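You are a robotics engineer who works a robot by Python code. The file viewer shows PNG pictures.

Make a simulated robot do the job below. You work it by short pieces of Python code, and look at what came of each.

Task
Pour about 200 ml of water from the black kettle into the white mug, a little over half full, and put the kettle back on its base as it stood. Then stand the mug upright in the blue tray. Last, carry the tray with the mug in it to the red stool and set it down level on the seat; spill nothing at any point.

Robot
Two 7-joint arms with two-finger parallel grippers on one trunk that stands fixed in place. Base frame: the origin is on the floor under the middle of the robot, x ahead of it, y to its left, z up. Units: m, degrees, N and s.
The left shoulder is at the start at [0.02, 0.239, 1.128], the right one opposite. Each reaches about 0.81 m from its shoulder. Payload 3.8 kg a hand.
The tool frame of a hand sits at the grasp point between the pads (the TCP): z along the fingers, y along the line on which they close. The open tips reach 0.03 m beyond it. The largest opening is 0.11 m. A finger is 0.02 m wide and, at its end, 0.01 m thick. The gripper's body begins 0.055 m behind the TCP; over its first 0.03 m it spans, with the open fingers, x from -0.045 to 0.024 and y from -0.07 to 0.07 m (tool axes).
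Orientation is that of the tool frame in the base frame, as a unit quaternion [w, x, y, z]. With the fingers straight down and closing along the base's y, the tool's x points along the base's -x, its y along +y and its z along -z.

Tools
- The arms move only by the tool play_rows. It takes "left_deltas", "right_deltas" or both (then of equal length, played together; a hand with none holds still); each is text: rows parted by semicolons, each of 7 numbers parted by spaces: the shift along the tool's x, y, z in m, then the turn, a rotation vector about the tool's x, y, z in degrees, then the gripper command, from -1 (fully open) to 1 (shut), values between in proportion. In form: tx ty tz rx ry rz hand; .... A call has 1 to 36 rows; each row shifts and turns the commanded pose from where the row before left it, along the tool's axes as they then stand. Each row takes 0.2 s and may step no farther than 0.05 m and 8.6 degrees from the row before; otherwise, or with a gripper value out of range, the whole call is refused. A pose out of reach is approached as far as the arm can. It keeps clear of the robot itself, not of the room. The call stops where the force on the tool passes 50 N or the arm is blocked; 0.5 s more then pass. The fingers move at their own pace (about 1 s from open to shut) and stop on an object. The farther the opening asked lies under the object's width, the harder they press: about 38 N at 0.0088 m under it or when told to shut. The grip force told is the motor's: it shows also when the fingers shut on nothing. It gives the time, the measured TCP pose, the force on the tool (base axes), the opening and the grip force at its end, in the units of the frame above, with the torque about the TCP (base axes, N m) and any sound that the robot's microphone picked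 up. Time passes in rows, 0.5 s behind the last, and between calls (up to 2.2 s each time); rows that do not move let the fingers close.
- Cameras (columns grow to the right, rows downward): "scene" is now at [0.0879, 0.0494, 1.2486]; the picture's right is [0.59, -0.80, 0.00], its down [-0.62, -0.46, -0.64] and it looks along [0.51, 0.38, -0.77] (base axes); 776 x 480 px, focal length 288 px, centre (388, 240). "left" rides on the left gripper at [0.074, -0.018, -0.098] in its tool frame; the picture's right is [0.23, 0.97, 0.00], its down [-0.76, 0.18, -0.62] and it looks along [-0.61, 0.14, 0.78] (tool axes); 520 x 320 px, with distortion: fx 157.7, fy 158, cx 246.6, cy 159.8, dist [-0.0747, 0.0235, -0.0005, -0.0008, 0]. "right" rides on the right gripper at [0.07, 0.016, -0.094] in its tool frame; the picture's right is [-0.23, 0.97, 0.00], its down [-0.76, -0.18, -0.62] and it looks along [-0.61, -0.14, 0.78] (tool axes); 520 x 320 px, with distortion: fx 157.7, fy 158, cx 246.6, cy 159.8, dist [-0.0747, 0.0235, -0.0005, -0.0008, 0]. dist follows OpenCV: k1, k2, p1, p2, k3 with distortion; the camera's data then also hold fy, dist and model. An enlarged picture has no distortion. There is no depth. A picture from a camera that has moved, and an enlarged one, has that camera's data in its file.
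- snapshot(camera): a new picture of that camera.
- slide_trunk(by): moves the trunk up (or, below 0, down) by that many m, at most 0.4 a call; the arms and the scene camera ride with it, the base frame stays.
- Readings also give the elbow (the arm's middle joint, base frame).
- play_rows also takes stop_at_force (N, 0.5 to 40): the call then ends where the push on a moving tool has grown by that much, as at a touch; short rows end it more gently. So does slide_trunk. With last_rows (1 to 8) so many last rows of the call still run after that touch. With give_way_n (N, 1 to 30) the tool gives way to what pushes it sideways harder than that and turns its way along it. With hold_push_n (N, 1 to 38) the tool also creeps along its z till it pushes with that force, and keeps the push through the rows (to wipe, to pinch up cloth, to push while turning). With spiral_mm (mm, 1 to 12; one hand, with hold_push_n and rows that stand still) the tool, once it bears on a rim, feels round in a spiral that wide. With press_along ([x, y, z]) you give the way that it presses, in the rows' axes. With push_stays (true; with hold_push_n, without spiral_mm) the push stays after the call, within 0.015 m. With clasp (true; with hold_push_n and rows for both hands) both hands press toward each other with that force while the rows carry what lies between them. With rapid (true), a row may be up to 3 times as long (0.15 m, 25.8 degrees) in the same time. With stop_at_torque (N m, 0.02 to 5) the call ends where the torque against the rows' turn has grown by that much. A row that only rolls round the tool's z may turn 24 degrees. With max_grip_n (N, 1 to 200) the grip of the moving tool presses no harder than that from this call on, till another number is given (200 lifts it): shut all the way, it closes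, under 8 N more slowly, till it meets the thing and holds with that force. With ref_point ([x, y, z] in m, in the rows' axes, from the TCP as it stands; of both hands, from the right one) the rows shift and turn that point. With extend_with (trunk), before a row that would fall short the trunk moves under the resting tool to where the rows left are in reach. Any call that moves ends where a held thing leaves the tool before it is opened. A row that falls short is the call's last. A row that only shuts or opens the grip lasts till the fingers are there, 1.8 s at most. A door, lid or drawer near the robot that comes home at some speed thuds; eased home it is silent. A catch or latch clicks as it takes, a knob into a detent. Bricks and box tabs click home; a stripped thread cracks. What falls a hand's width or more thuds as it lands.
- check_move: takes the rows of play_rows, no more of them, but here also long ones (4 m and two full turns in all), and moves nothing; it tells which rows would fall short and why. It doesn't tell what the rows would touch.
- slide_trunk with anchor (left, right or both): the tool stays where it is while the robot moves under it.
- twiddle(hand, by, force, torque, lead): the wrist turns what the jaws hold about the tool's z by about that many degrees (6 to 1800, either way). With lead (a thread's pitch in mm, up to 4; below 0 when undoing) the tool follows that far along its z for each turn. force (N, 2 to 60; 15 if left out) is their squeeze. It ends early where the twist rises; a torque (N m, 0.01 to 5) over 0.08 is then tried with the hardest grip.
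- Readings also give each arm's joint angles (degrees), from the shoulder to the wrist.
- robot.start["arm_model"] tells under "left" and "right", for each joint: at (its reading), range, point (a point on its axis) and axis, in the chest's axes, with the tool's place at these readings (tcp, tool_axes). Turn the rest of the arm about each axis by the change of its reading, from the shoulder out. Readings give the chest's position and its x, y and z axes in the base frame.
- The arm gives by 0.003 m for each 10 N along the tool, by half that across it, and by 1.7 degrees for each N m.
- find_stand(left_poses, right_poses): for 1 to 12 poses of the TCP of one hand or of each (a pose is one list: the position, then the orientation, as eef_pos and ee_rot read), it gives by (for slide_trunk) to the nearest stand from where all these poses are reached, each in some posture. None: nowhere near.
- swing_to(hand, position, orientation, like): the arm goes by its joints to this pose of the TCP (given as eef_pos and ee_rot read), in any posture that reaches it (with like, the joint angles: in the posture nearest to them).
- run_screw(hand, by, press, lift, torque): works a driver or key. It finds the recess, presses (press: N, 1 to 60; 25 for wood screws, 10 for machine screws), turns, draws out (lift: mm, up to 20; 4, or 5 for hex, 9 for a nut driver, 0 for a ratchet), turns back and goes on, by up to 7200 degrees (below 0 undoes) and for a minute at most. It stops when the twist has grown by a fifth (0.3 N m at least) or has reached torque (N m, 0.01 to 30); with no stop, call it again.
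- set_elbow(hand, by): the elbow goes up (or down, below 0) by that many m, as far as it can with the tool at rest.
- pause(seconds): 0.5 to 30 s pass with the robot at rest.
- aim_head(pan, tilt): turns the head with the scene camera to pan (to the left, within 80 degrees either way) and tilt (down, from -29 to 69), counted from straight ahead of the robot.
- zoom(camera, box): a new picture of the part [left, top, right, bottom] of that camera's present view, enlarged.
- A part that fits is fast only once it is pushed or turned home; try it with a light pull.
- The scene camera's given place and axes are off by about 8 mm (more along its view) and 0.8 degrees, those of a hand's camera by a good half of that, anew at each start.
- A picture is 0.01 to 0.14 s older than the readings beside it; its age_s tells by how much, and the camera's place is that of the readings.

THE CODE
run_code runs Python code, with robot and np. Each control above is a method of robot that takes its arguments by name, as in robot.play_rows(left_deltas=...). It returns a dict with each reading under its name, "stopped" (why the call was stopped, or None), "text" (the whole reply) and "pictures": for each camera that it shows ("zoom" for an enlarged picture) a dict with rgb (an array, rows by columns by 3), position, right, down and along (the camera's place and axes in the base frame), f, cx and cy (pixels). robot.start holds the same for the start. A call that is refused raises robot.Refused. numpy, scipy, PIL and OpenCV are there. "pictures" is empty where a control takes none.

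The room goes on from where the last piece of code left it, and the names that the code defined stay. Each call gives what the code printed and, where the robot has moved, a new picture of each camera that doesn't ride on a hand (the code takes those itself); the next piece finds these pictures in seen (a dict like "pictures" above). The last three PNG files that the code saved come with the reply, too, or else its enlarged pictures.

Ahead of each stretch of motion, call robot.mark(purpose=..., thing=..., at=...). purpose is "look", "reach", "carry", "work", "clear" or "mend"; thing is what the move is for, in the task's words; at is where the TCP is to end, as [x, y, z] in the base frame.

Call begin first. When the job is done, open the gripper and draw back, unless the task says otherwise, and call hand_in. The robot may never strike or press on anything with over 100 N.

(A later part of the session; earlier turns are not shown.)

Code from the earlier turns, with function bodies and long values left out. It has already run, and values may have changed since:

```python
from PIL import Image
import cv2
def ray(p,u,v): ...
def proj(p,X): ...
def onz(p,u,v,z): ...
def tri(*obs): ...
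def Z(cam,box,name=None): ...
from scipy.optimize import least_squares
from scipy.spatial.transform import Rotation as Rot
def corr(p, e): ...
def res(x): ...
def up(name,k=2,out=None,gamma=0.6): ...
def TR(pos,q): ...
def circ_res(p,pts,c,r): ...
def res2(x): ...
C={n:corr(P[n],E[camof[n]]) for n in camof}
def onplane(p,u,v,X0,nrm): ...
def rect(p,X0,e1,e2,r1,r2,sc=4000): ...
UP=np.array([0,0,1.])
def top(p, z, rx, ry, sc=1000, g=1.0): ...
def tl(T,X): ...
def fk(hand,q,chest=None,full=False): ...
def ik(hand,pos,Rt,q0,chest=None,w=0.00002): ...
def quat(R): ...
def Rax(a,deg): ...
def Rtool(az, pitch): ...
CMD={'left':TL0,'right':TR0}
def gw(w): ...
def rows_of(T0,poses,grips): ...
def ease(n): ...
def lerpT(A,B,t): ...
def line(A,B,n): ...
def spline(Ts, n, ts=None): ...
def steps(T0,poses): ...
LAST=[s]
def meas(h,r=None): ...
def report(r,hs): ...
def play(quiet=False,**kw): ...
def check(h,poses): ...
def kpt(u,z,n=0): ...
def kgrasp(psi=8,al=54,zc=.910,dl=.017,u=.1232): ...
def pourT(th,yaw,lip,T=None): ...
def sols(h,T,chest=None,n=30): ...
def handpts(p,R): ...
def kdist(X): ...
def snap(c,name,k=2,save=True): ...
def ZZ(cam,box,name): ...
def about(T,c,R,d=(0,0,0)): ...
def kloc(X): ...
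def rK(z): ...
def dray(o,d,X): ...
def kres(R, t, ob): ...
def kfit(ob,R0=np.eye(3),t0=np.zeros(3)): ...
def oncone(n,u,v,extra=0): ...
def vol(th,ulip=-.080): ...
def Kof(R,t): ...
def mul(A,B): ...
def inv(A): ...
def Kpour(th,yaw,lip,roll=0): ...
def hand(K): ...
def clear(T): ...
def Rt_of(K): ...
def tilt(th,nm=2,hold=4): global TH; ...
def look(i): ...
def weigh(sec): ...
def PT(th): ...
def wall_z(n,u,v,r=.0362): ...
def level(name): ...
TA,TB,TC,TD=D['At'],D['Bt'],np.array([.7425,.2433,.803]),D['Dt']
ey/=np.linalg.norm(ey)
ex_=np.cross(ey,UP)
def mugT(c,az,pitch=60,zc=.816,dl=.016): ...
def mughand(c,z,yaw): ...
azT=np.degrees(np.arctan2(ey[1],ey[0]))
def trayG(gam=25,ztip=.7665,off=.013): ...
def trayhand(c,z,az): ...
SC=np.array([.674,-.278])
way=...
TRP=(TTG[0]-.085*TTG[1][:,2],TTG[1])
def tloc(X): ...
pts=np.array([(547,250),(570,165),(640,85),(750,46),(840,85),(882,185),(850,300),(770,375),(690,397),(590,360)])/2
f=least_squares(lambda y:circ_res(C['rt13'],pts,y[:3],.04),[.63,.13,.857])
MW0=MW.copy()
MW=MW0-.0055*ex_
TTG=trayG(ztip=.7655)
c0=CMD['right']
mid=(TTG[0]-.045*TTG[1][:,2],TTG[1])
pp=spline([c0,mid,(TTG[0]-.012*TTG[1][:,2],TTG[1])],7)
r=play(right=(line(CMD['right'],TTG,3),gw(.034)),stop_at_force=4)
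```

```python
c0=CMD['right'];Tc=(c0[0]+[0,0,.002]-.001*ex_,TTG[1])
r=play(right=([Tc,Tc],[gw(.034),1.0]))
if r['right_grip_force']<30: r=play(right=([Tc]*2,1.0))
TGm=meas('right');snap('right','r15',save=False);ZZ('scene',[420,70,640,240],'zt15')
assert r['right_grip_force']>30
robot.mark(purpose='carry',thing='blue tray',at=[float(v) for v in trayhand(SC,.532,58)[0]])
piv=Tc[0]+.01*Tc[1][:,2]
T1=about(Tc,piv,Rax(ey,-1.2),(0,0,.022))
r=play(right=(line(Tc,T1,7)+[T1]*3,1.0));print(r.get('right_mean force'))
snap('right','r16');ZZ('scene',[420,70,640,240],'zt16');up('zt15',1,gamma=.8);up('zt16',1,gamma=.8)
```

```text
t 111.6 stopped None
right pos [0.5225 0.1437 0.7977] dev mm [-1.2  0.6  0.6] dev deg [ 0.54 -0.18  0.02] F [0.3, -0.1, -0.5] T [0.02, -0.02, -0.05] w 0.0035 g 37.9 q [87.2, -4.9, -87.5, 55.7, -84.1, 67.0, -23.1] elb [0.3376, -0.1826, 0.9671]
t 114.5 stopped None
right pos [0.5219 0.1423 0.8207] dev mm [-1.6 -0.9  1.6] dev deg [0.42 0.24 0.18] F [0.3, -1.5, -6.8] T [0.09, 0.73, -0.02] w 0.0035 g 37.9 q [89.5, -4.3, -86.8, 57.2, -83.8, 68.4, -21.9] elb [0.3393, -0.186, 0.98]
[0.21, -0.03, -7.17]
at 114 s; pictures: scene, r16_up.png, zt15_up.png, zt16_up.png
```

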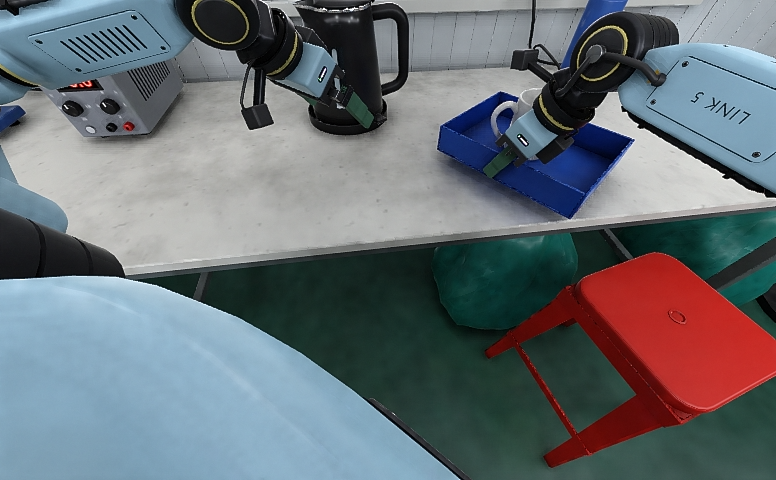

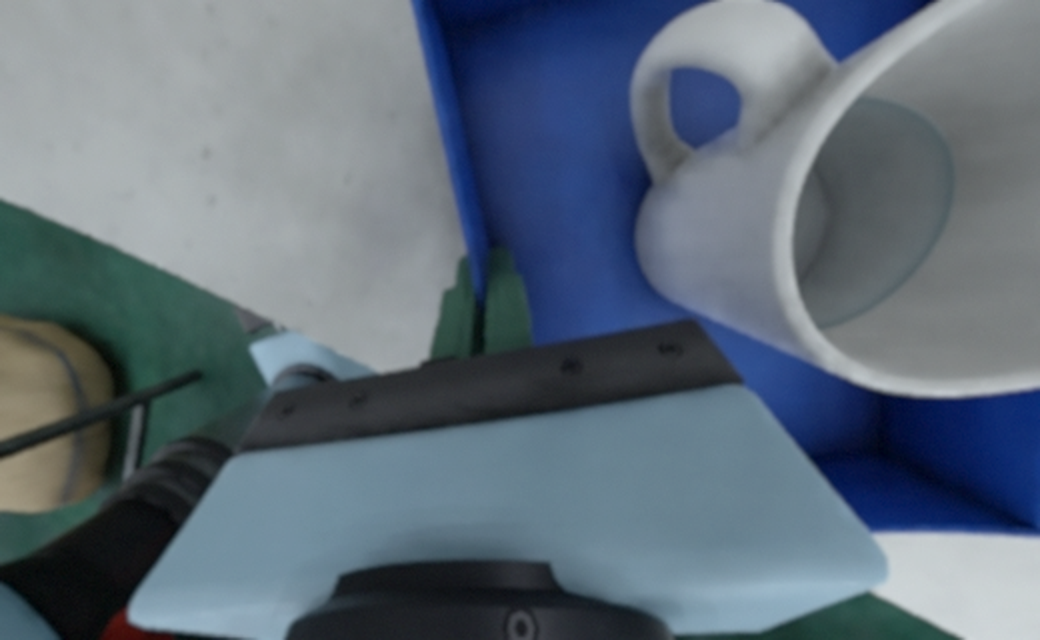

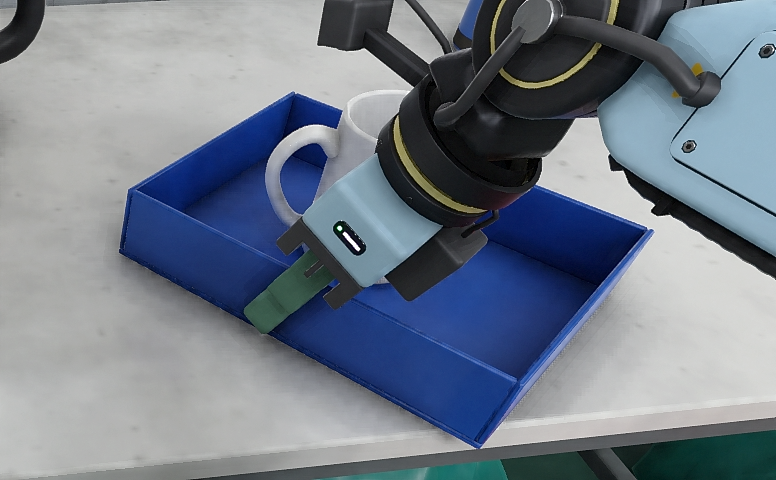

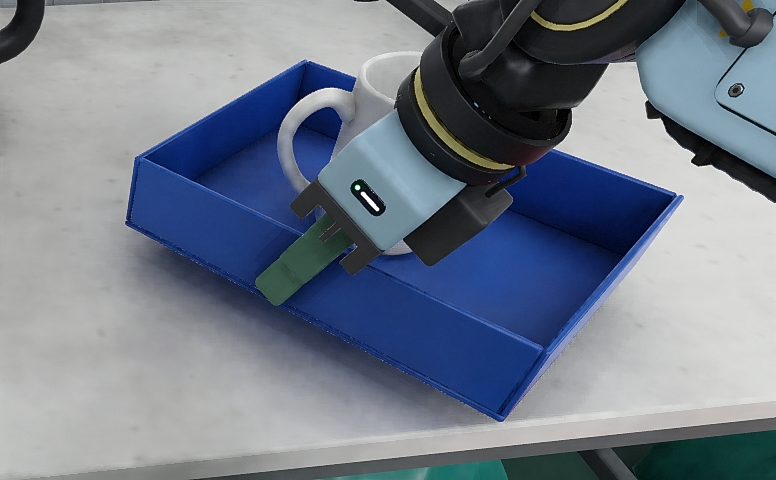

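```python
f15={'B':(128,191,.8036),'A':(518,382,.8036),'D':(652,230,.8036),'C':(293,93,.8036),'Ab':(478,447,.7555),'Bb':(119,252,.7555)}
XT={k:onz(C['zt15'],*v) for k,v in f15.items()}
for k in XT: print(k,XT[k],tloc(XT[k]))
cen=(XT['A']+XT['B']+XT['C']+XT['D'])/4;cen[2]=.7555
def trayfit(n,pts,K0):
    def f(y):
        R=Rot.from_rotvec(y[3:]).as_matrix()@K0[1];c=K0[1]@cen+K0[0]+y[:3]
        return np.r_[np.concatenate([proj(C[n],R@(XT[k]-cen)+c)[0]-uv for k,uv in pts.items()]),y[:3]/.005]
    r=least_squares(f,np.zeros(6),x_scale=.01);R=Rot.from_rotvec(r.x[3:]).as_matrix()@K0[1];c=K0[1]@cen+K0[0]+r.x[:3]
    print('centre',c,'normal',R[:,2],'tilt',np.degrees(np.arccos(R[2,2])),'yaw',azT+np.degrees(np.arctan2(R[1,0],R[0,0])),'corr mm',r.x[:3]*1000,'rms',np.sqrt(np.mean(r.fun**2)))
    return (c-R@cen,R)
K0=mul(meas('right'),inv(TGm));print('rigid normal',K0[1][:,2])
K16=trayfit('zt16',{'B':(135,159),'A':(545,350),'D':(682,197),'C':(305,60),'Ab':(499,421),'Bb':(125,224)},K0)
HTK=mul(inv(meas('right')),K16)
def trayhand(c,z,az):
    R=Rax(UP,az-azT);return mul((np.r_[c[:2],z]-R@cen,R),inv(HTK))
PTS=np.array([np.r_[XT[k][:2],z] for k in 'ABCD' for z in(.7555,.8036)])
def tclear(T):
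    K=mul(T,HTK);X=PTS@K[1].T+K[0]
    d=((0.522-X[:,0]-X[:,1])/np.sqrt(2)).min()
    return 'c %s  edge %.3f  zlow %.3f zhigh %.3f'%(K[1]@cen+K[0],d,X[:,2].min(),X[:,2].max())
SC=np.array([.669,-.276])
c0=CMD['right']
way=[c0,trayhand([.615,.05],.792,79),trayhand([.60,-.16],.795,68),trayhand([.59,-.325],.792,60),trayhand([.585,-.365],.75,58),trayhand([.585,-.365],.64,58),trayhand([.60,-.345],.585,58),trayhand([.645,-.30],.566,58),trayhand(SC,.56,58)]
pp=spline(way,36);print(steps(c0,pp))
for T in pp: print(tclear(T))
print(check('right',pp))
```

```text
B [0.5442 0.2726 0.8036] [0.0022 0.1302 0.8036]
A [0.5095 0.0168 0.8036] [ 0.005  -0.128   0.8036]
D [ 0.7075 -0.0138  0.8036] [ 0.2054 -0.1295  0.8036]
C [0.7439 0.2429 0.8036] [0.204  0.1299 0.8036]
Ab [0.5082 0.0146 0.7555] [ 0.0041 -0.1303  0.7555]
Bb [0.5453 0.2729 0.7555] [0.0033 0.1306 0.7555]
rigid normal [-0.0133  0.0051  0.9999]
centre [0.6255 0.1279 0.7795] normal [-0.0072  0.0003  1.    ] tilt 0.4106058342854649 yaw 81.41872262919414 corr mm [-0.76   -0.4209 -0.4653] rms 0.5476407810779714
(np.float64(0.0334374341893741), np.float64(1.6918716156665694))
c [0.6269 0.1264 0.7788]  edge -0.327  zlow 0.777 zhigh 0.829
c [0.626  0.1213 0.78  ]  edge -0.323  zlow 0.778 zhigh 0.830
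c [0.6245 0.1131 0.7818]  edge -0.316  zlow 0.780 zhigh 0.831
c [0.6225 0.1019 0.7844]  edge -0.306  zlow 0.783 zhigh 0.834
c [0.6201 0.088  0.7874]  edge -0.295  zlow 0.787 zhigh 0.836
c [0.6176 0.0716 0.7902]  edge -0.281  zlow 0.790 zhigh 0.839
c [0.6153 0.0529 0.7919]  edge -0.266  zlow 0.792 zhigh 0.840
c [0.6134 0.0321 0.7923]  edge -0.250  zlow 0.792 zhigh 0.841
c [0.6115 0.0094 0.7926]  edge -0.233  zlow 0.792 zhigh 0.841
c [ 0.6096 -0.0152  0.7931]  edge -0.214  zlow 0.793 zhigh 0.842
c [ 0.6077 -0.0413  0.7936]  edge -0.193  zlow 0.793 zhigh 0.842
c [ 0.6059 -0.0688  0.7941]  edge -0.172  zlow 0.794 zhigh 0.843
c [ 0.604  -0.0974  0.7945]  edge -0.149  zlow 0.794 zhigh 0.843
c [ 0.6021 -0.1271  0.7949]  edge -0.126  zlow 0.795 zhigh 0.843
c [ 0.6002 -0.1575  0.795 ]  edge -0.102  zlow 0.795 zhigh 0.843
c [ 0.5983 -0.1894  0.7949]  edge -0.077  zlow 0.795 zhigh 0.843
c [ 0.5964 -0.2228  0.7947]  edge -0.051  zlow 0.795 zhigh 0.843
c [ 0.5946 -0.2562  0.7942]  edge -0.024  zlow 0.794 zhigh 0.842
c [ 0.5927 -0.288   0.7935]  edge 0.001  zlow 0.793 zhigh 0.842
c [ 0.5907 -0.3165  0.7924]  edge 0.024  zlow 0.792 zhigh 0.841
c [ 0.5879 -0.3435  0.7834]  edge 0.047  zlow 0.783 zhigh 0.831
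c [ 0.5851 -0.3641  0.7559]  edge 0.064  zlow 0.756 zhigh 0.804
c [ 0.585  -0.365   0.7278]  edge 0.065  zlow 0.728 zhigh 0.776
c [ 0.585  -0.365   0.6956]  edge 0.065  zlow 0.696 zhigh 0.744
c [ 0.585  -0.365   0.6636]  edge 0.065  zlow 0.664 zhigh 0.712
c [ 0.5852 -0.3648  0.6351]  edge 0.065  zlow 0.635 zhigh 0.683
c [ 0.5902 -0.3577  0.607 ]  edge 0.056  zlow 0.607 zhigh 0.655
c [ 0.5987 -0.3466  0.5868]  edge 0.043  zlow 0.587 zhigh 0.635
c [ 0.6098 -0.3344  0.5778]  edge 0.026  zlow 0.578 zhigh 0.626
c [ 0.6246 -0.3198  0.572 ]  edge 0.005  zlow 0.572 zhigh 0.620
c [ 0.6385 -0.3064  0.5679]  edge -0.014  zlow 0.568 zhigh 0.616
c [ 0.6492 -0.2958  0.5648]  edge -0.029  zlow 0.565 zhigh 0.613
c [ 0.6576 -0.2874  0.5625]  edge -0.041  zlow 0.563 zhigh 0.611
c [ 0.6638 -0.2812  0.5611]  edge -0.050  zlow 0.561 zhigh 0.609
c [ 0.6677 -0.2773  0.5603]  edge -0.055  zlow 0.560 zhigh 0.608
c [ 0.669 -0.276  0.56 ]  edge -0.057  zlow 0.560 zhigh 0.608
every row is in reach
at 114 s; pictures: scene
```

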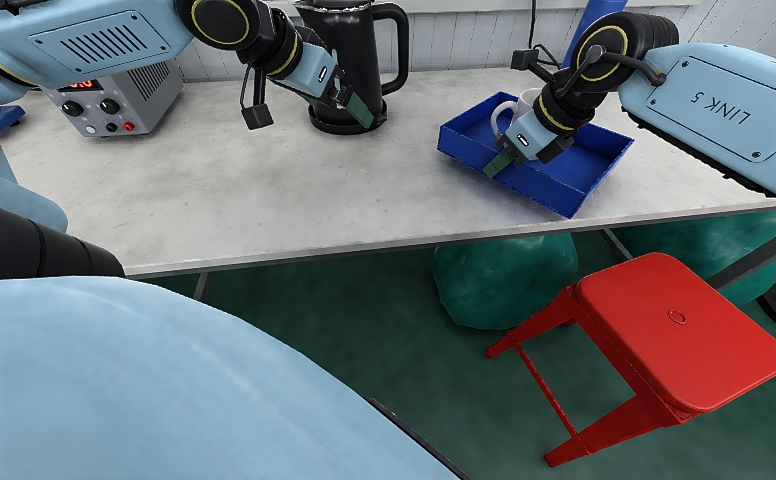

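```python
robot.mark(purpose='look',thing='red stool',at=[float(v) for v in CMD['right'][0]])
r=robot.aim_head(pan=-15,tilt=42);LAST[0]=r
p=snap('scene','s17',save=False);im=cv2.resize(p['rgb'],None,fx=2,fy=2,interpolation=cv2.INTER_CUBIC);im=(255*(im/255.)**.7).astype(np.uint8)
for T in pp[18::4]:
    K=mul(T,HTK);X=PTS[::2]@K[1].T+K[0];cv2.polylines(im,[np.int32(proj(C['s17'],X)*2)],True,(255,255,0),1)
Image.fromarray(im).save('s17.png')
```

```text
at 116 s; pictures: scene, s17.png
```

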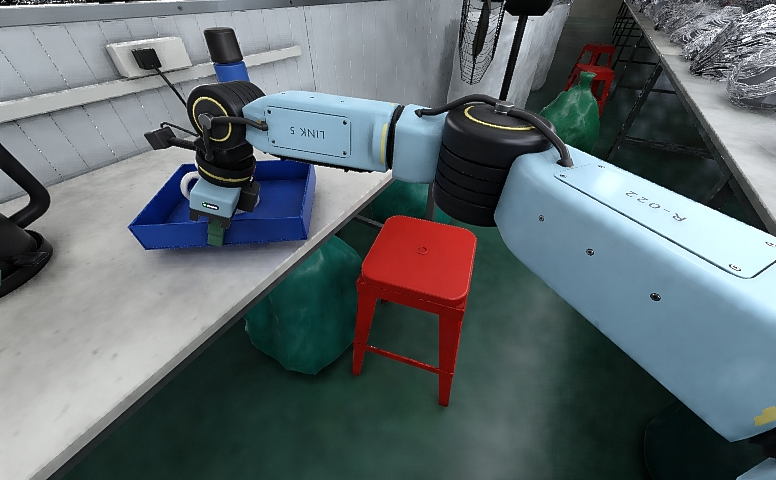

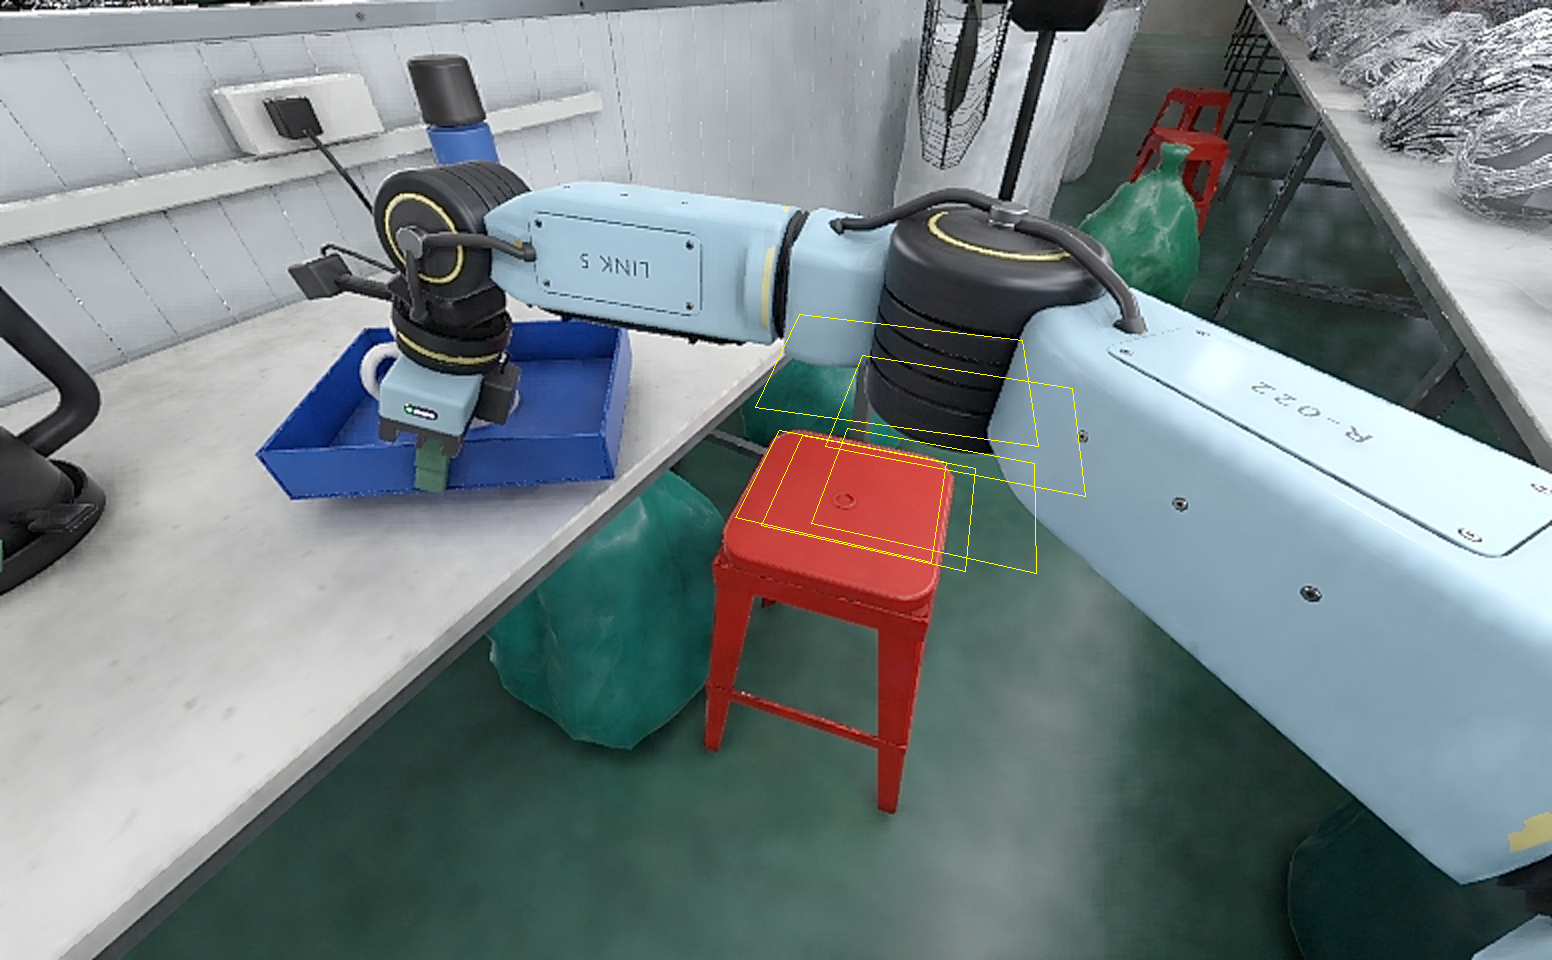

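```python
e1=onz(C['s17'],1552/2,385/2,.755);e2=onz(C['s17'],1325/2,110/2,.755);print(e1,e2)
print('bench foot',onz(C['s17'],1222/2,320/2,0))
dvec=(e2-e1)/np.linalg.norm(e2-e1);nv=np.cross(UP,dvec)
mind=min(((PTS@mul(T,HTK)[1].T+mul(T,HTK)[0]-e1)@nv).min() for T in pp);print('tray to bench',mind,'elbow to bench',(np.array([.2,-.52,.9])-e1)@nv)
print('ring',tri((C['zs'],389,193),(C['zs13'],526,192),(C['lt'],43,77),(C['rs'],232,224),(C['s17'],844/2,500/2)))
from scipy.ndimage import gaussian_filter1d
way[-1]=trayhand(SC,.563,58);way[-2]=trayhand([.645,-.30],.568,58)
pp=spline(way,36);ps=np.array([c0[0]]+[T[0] for T in pp]);sm=gaussian_filter1d(np.vstack([2*ps[0]-ps[5:0:-1],ps,2*ps[-1]-ps[-2:-7:-1]]),1.2,axis=0)[5:-5]
pp=[(q,T[1]) for q,T in zip(sm[1:],pp)]
print('max acc',np.linalg.norm(np.diff(sm,2,axis=0),axis=1).max()/.04)
for T in pp[18:30]: print(tclear(T))
assert mind>.1
robot.mark(purpose='carry',thing='blue tray',at=[float(v) for v in trayhand(SC,.532,58)[0]])
r=play(right=(pp,1.0))
snap('right','r18');ZZ('scene',[340,170,520,330],'zt18');up('zt18',2,gamma=.8)
```

```text
[ 0.4406 -1.0403  0.755 ] [ 1.8776 -2.4279  0.755 ]
bench foot [ 1.8389 -2.4443  0.    ]
tray to bench 0.4396060579609869 elbow to bench 0.20708776399463458
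ring (array([ 0.6713, -0.2765,  0.5317]), [0.0014, 0.0008, 0.0015, 0.0016, 0.0025])
max acc 0.27345451864960274
c [ 0.5926 -0.2859  0.7921]  edge -0.000  zlow 0.792 zhigh 0.840
c [ 0.5904 -0.3142  0.7867]  edge 0.023  zlow 0.787 zhigh 0.835
c [ 0.588  -0.3383  0.7742]  edge 0.043  zlow 0.774 zhigh 0.822
c [ 0.5859 -0.355   0.7532]  edge 0.057  zlow 0.753 zhigh 0.801
c [ 0.5853 -0.3623  0.7261]  edge 0.063  zlow 0.726 zhigh 0.774
c [ 0.5851 -0.3644  0.6961]  edge 0.065  zlow 0.696 zhigh 0.744
c [ 0.5857 -0.364   0.6658]  edge 0.064  zlow 0.666 zhigh 0.714
c [ 0.5878 -0.3613  0.6373]  edge 0.061  zlow 0.637 zhigh 0.685
c [ 0.5926 -0.3551  0.6124]  edge 0.053  zlow 0.612 zhigh 0.661
c [ 0.6006 -0.3455  0.5937]  edge 0.040  zlow 0.594 zhigh 0.642
c [ 0.6114 -0.3336  0.5817]  edge 0.024  zlow 0.582 zhigh 0.630
c [ 0.624  -0.3207  0.5747]  edge 0.006  zlow 0.575 zhigh 0.623
t 124.2 stopped None
right pos [ 0.5783 -0.2198  0.6029] dev mm [-1.7  1.9 -2.1] dev deg [0.45 0.02 0.15] F [0.3, 0.2, -6.6] T [0.35, 0.65, -0.01] w 0.0035 g 38.0 q [68.2, 36.1, -90.3, 64.3, -85.1, 48.6, -36.4] elb [0.2803, -0.4049, 0.8806]
at 124 s; pictures: scene, r18_up.png, zt18_up.png
```

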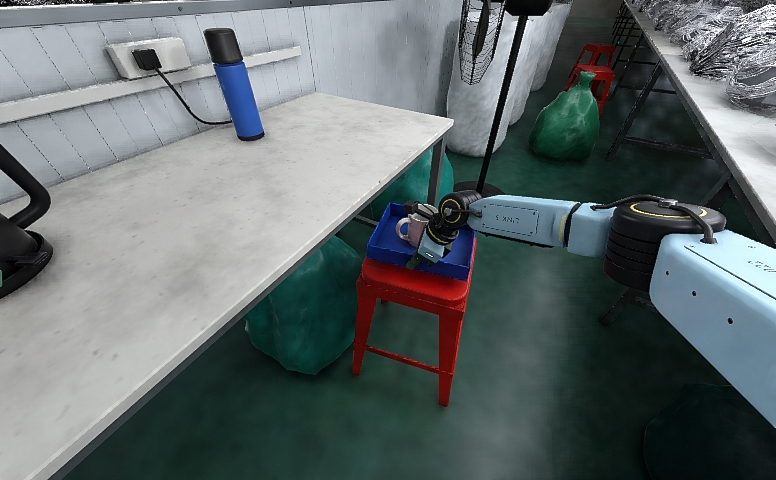

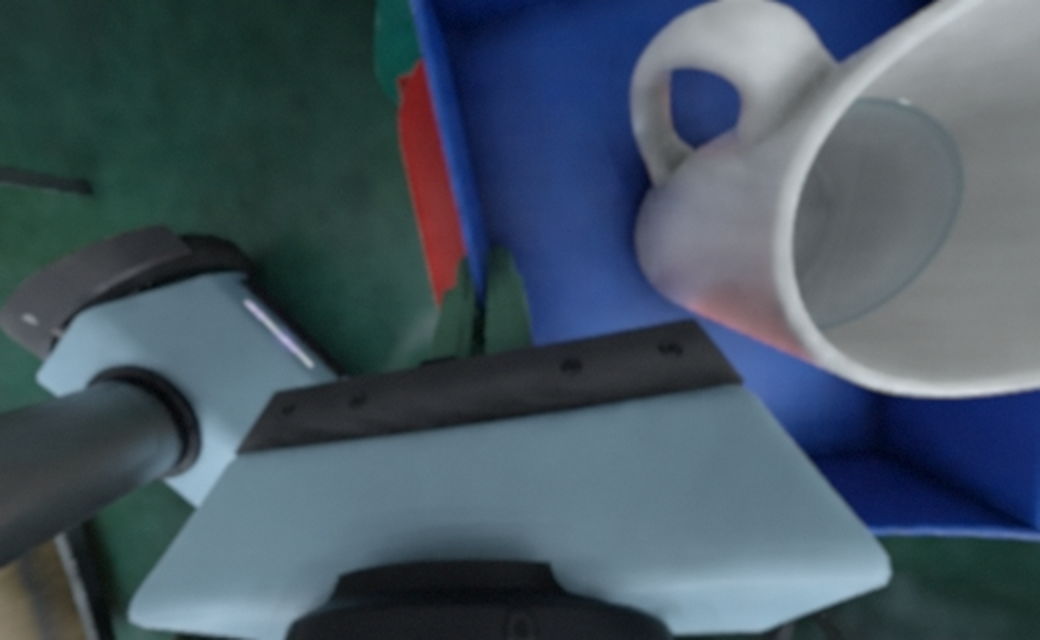

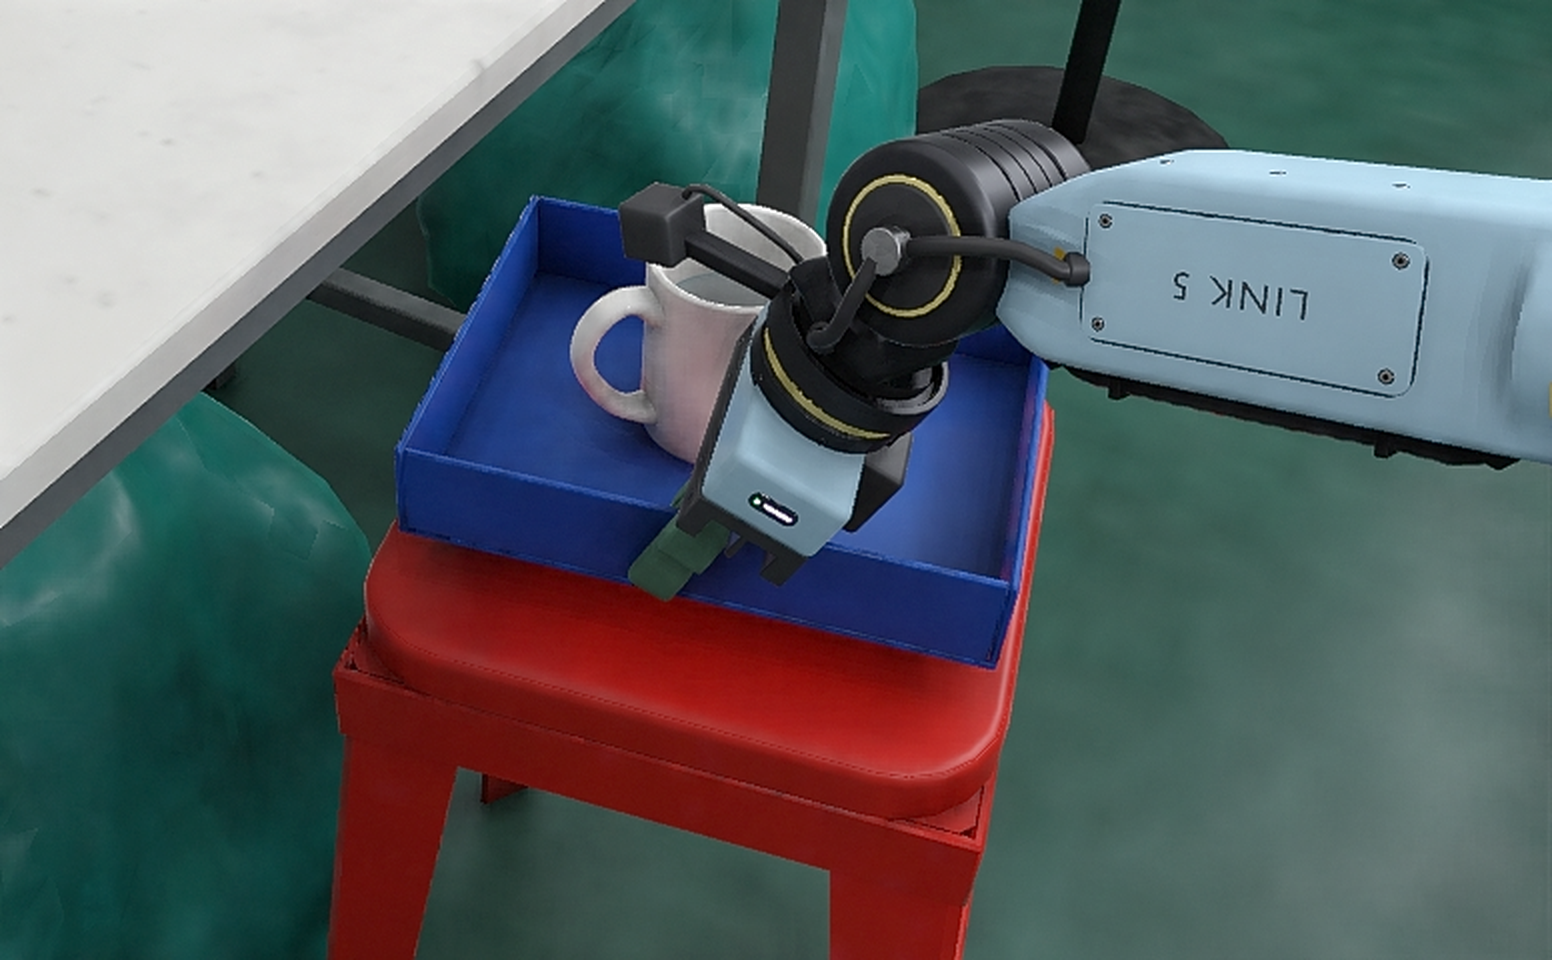

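```python
K18=trayfit('zt18',{'B':(402/2,448/2),'A':(1012/2,585/2),'C':(535/2,196/2),'Ab':(996/2,668/2),'Bb':(399/2,530/2)},mul(meas('right'),HTK))
print('ring in this view',onz(C['s17'],844/2,500/2,.5317))
Km=mul(meas('right'),HTK);cm=Km[1]@cen+Km[0];print(cm,Km[1][:,2])
goal=np.array([.672,-.2765]);d=np.r_[goal-cm[:2],0]
nrm=Km[1][:,2];Rc=Rot.from_rotvec(np.cross(nrm,UP)).as_matrix()
c0=CMD['right'];Ta=about(c0,cm,Rc,d+[0,0,.543-cm[2]]);Tb=(Ta[0]+[0,0,-.026],Ta[1])
pp=[lerpT(c0,Ta,t) for t in(.2,.4,.6,.8,1)]+[lerpT(Ta,Tb,t) for t in np.arange(1,14)/13]
r=play(right=(pp,1.0),stop_at_force=5)
Km=mul(meas('right'),HTK);print(Km[1]@cen+Km[0],Km[1][:,2])
snap('right','r19');ZZ('scene',[340,170,520,330],'zt19');up('zt19',2,gamma=.8)
```

```text
centre [ 0.6702 -0.2775  0.559 ] normal [ 0.0025 -0.0232  0.9997] tilt 1.3373302116110264 yaw 58.561913412748865 corr mm [ 2.7431 -3.9994 -1.4748] rms 0.7975520752973024
ring in this view [ 0.6743 -0.2784  0.5317]
[ 0.6675 -0.2735  0.5605] [ 0.0004 -0.0079  1.    ]
t 127.2 stopped stopped in row 12 (right hand): the force on the tool changed by as much as was asked; the commanded pose now lies on the row's line, as far along as the tool got
right pos [ 0.5822 -0.2237  0.5775] dev mm [0. 0. 0.] dev deg [0. 0. 0.] F [-0.3, -0.6, -7.1] T [0.52, 0.59, -0.01] w 0.0035 g 37.8 q [65.5, 33.3, -89.6, 58.4, -84.0, 47.1, -40.8] elb [0.279, -0.391, 0.8655]
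[ 0.6714 -0.2779  0.5358] [-0.003  -0.0009  1.    ]
at 127 s; pictures: scene, r19_up.png, zt19_up.png
```

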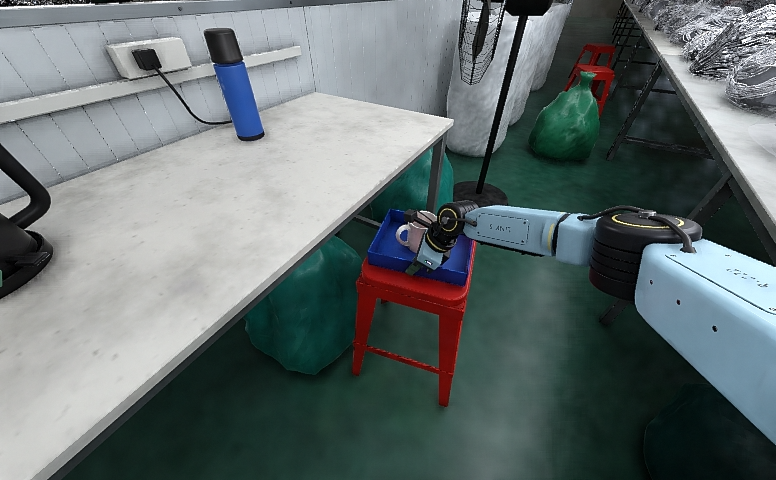

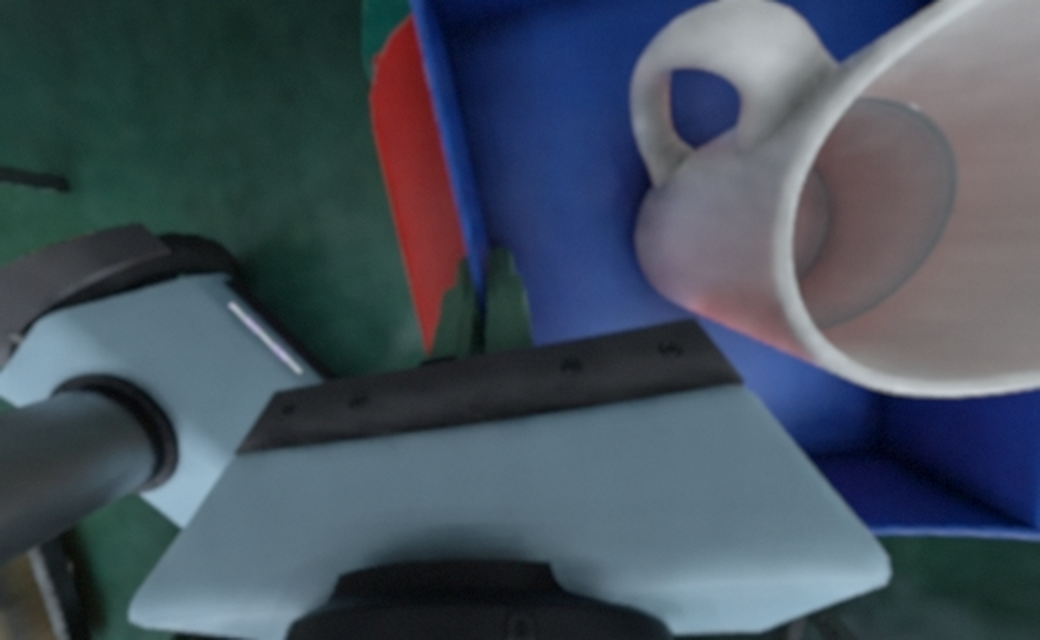

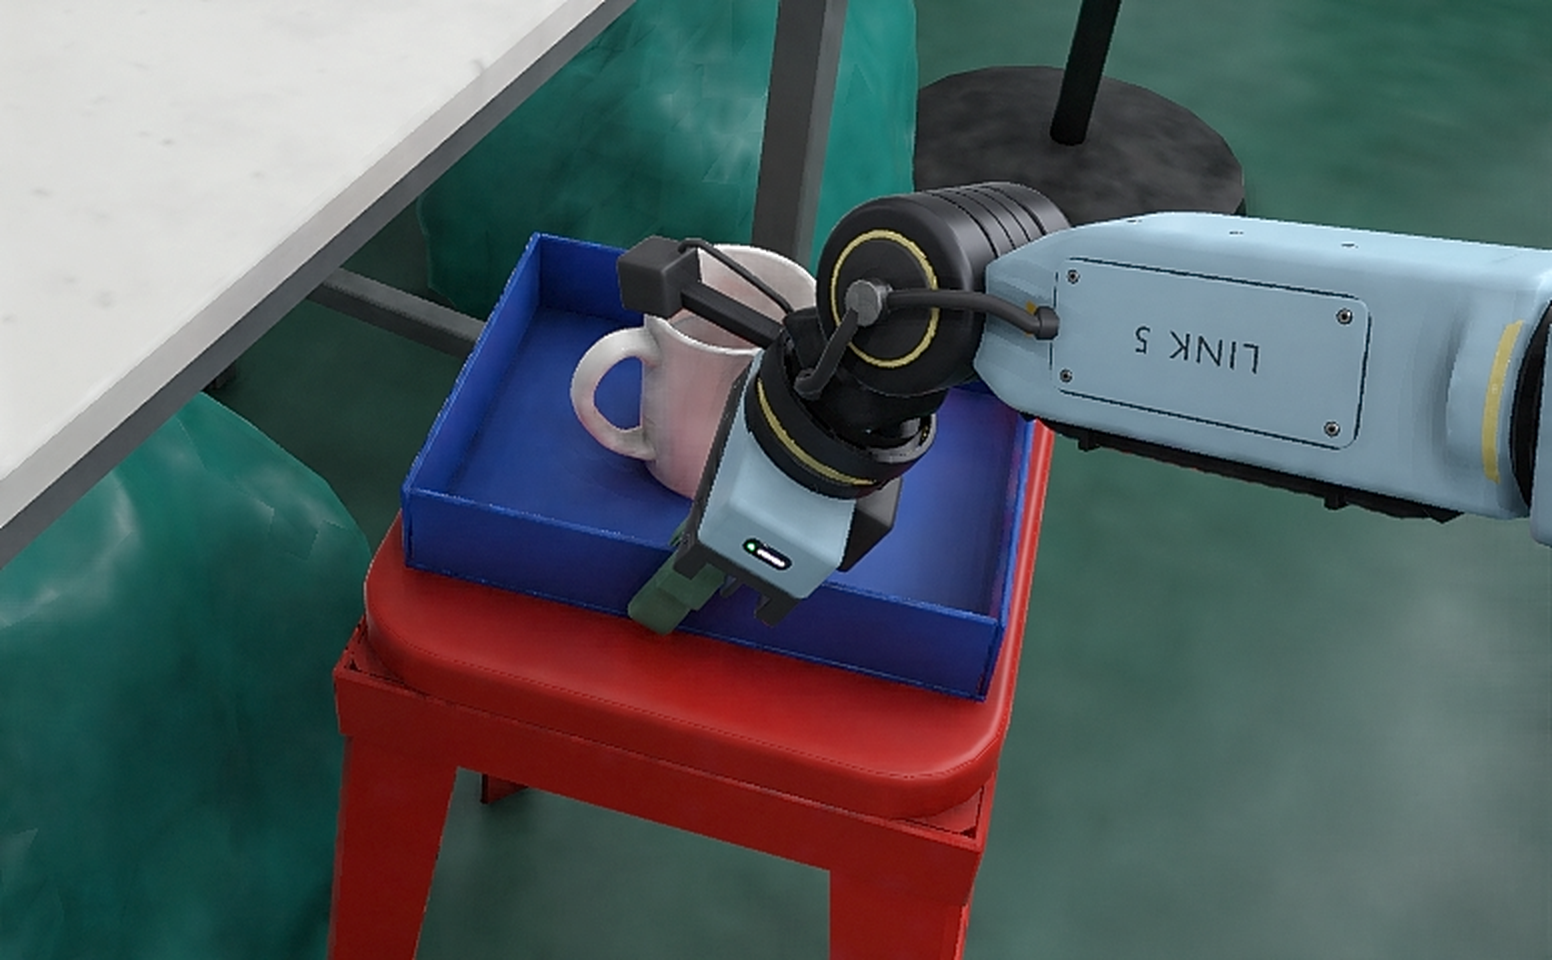

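```python
c0=CMD['right'];eyn=Rax(UP,58-azT)@ey
Ta=about(c0,c0[0],Rax(eyn,.5),(0,0,-.0017))
r=play(right=([lerpT(c0,Ta,t) for t in(.33,.67,1)]+[Ta]*4,1.0));print(r.get('right_mean force'))
Km=mul(meas('right'),HTK);print(Km[1]@cen+Km[0],Km[1][:,2])
```

```text
t 128.6 stopped None
right pos [ 0.5828 -0.2227  0.5785] dev mm [0.6 1.  2.7] dev deg [-0.15 -0.36 -0.08] F [1.4, 2.1, -1.6] T [0.42, 0.51, -0.03] w 0.0035 g 37.7 q [65.5, 32.9, -89.3, 57.6, -83.7, 47.4, -41.3] elb [0.2783, -0.3901, 0.8632]
[0.5, 1.1, -1.82]
[ 0.6718 -0.277   0.5366] [-0.0018 -0.0029  1.    ]
at 129 s; pictures: scene
```

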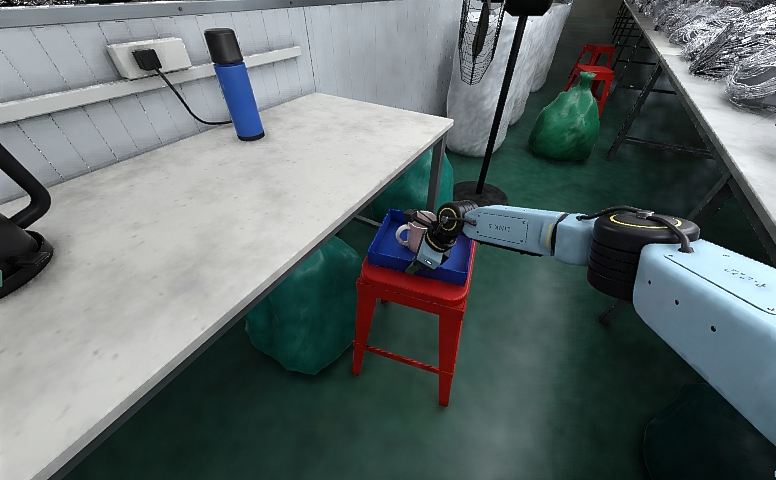

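```python
c0=CMD['right'];Ta=about(c0,c0[0]+[0,0,-.04],Rax(eyn,1.1),(-.0003,-.0005,0))
r=play(right=([lerpT(c0,Ta,t) for t in(.33,.67,1)]+[Ta]*2,1.0));print(r.get('right_mean force'))
RE=(np.array([.49,-.31,.77]),Ta[1])
robot.mark(purpose='clear',thing='blue tray',at=[float(v) for v in RE[0]])
r=play(right=([Ta],gw(.032)))
assert r['right_width']>.025
c0=CMD['right'];R1=(c0[0]-.075*c0[1][:,2],c0[1])
pp=spline([c0,R1,RE],13,ts=[0,.42,1]);print(steps(c0,pp))
r=play(right=(pp,[gw(.032)]*8+[-1.0]*5))
snap('right','r20');ZZ('scene',[340,170,520,330],'zt20');up('zt20',2,gamma=.8)
```

```text
t 129.7 stopped None
right pos [ 0.5848 -0.2247  0.5781] dev mm [ 2.2 -0.1  2.3] dev deg [-0.57 -0.94  0.11] F [-1.2, 0.7, -1.2] T [0.4, 0.0, 0.08] w 0.0035 g 38.0 q [65.4, 32.7, -89.0, 56.8, -83.1, 47.9, -42.2] elb [0.281, -0.3903, 0.8596]
[-0.31, -0.13, -0.77]
t 132.1 stopped None
right pos [ 0.5817 -0.2229  0.5772] dev mm [-0.9  1.7  1.4] dev deg [-0.23  0.17  0.11] F [-0.2, -0.5, -0.5] T [0.0, -0.01, -0.02] w 0.0316 g 0.1 q [65.4, 32.6, -88.9, 56.6, -82.4, 49.1, -42.3] elb [0.2822, -0.3866, 0.8642]
(np.float64(0.029078046606818096), np.float64(0.0))
t 135.1 stopped None
right pos [ 0.4889 -0.3098  0.77  ] dev mm [-1.1  0.2  0. ] dev deg [-0.09  0.02 -0.17] F [0.4, -0.4, 0.2] T [-0.02, -0.01, -0.02] w 0.1098 g 0.0 q [80.2, 64.3, -84.4, 97.3, -82.0, 65.1, -28.2] elb [0.1853, -0.5171, 0.9566]
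at 135 s; pictures: scene, r20_up.png, zt20_up.png
```

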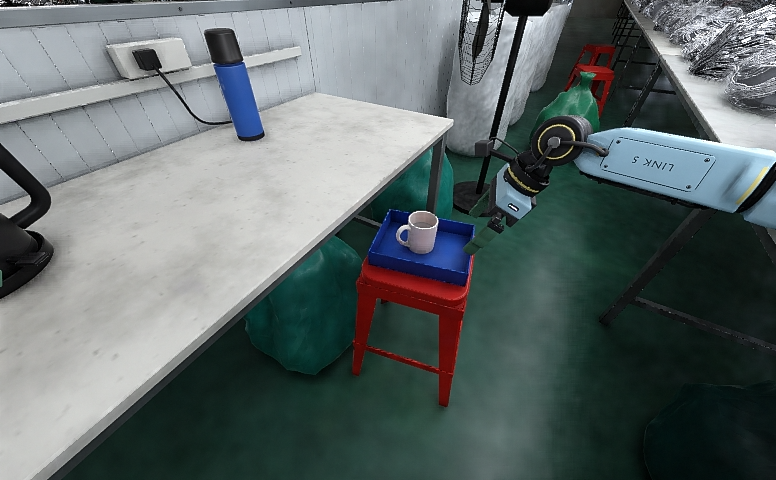

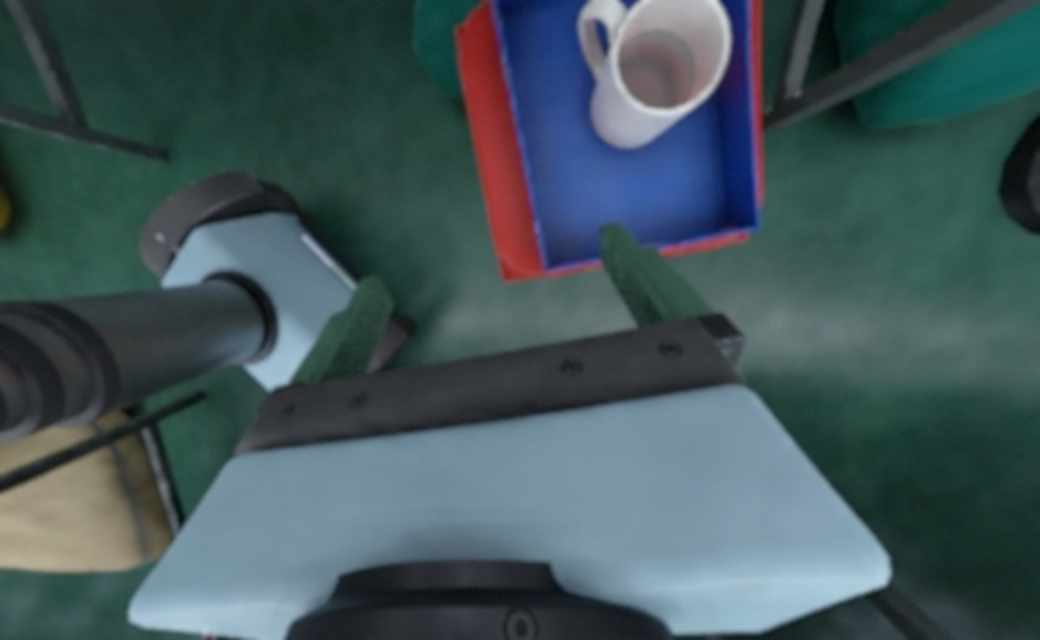

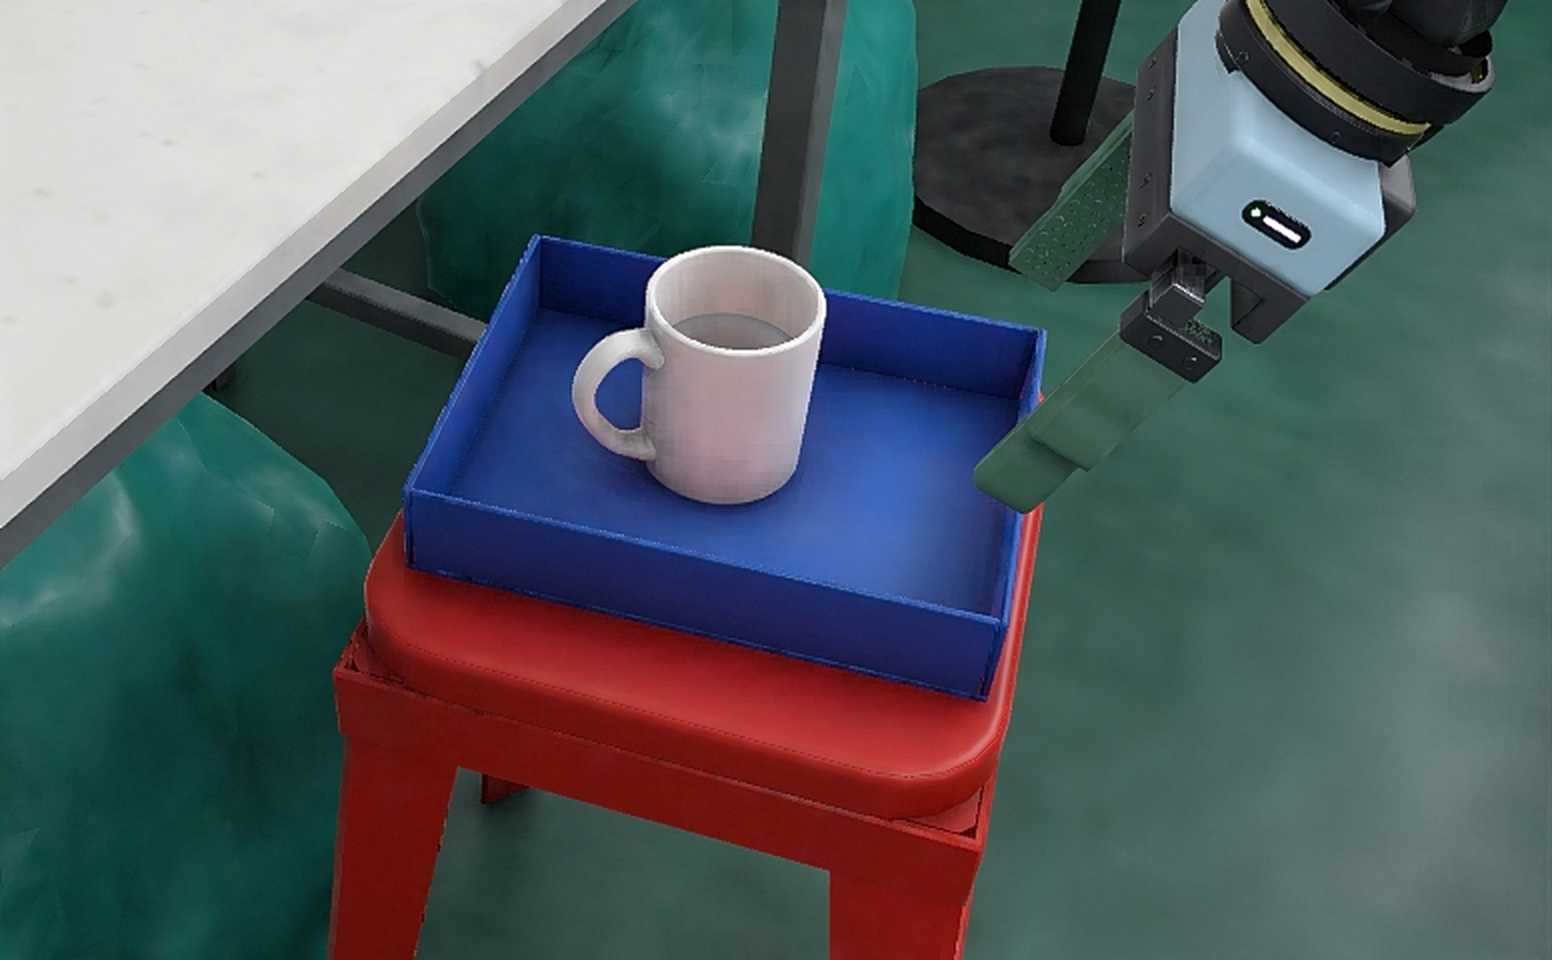

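```python
K20=trayfit('zt20',{'B':(407/2,488/2),'A':(1000/2,621/2),'C':(536/2,235/2),'D':(1046/2,330/2),'Ab':(987/2,701/2),'Bb':(408/2,567/2)},Km)
pts=np.array([(645,295),(670,260),(735,245),(800,265),(827,305),(800,345),(740,357),(675,340)])/2
f=least_squares(lambda y:circ_res(C['zt20'],pts,np.r_[y,.638],.04),[.68,-.28]);MC=f.x
print('mug',f.x,'water below rim',.638-wall_z('zt20',725/2,313/2,.0357))
snap('left','l21')
```

```text
centre [ 0.6727 -0.2803  0.534 ] normal [ 0.0028 -0.0068  1.    ] tilt 0.42405752882071135 yaw 58.26577186742604 corr mm [ 0.8111 -3.338  -2.5055] rms 0.8000944236651305
mug [ 0.6824 -0.2756] water below rim 0.035979698181824116
at 135 s; pictures: l21_up.png
```

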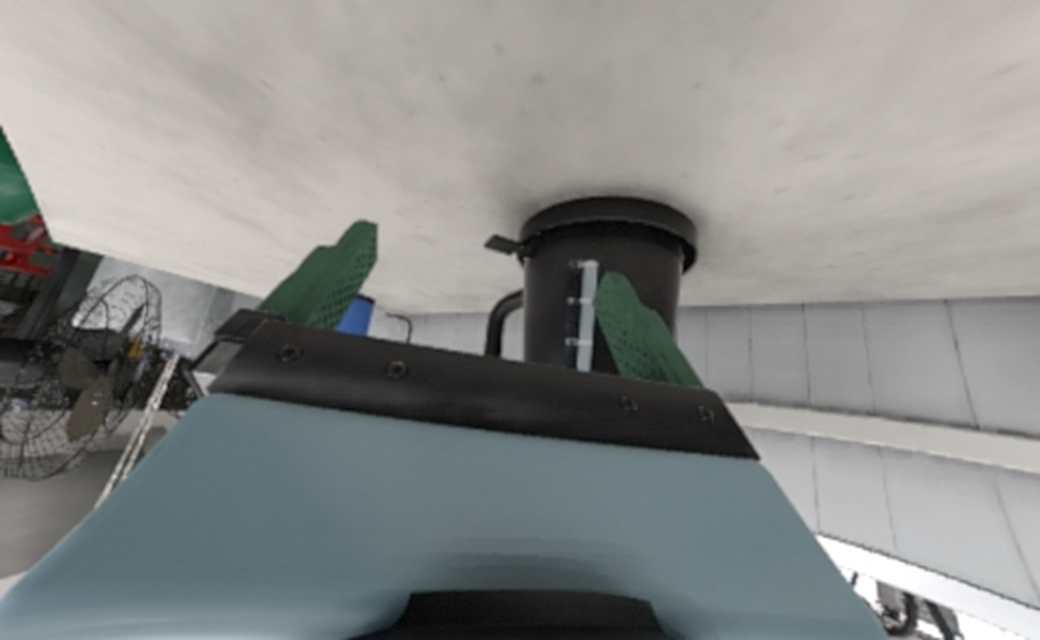

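Request:
hand_in()

```text
Handed in.
```

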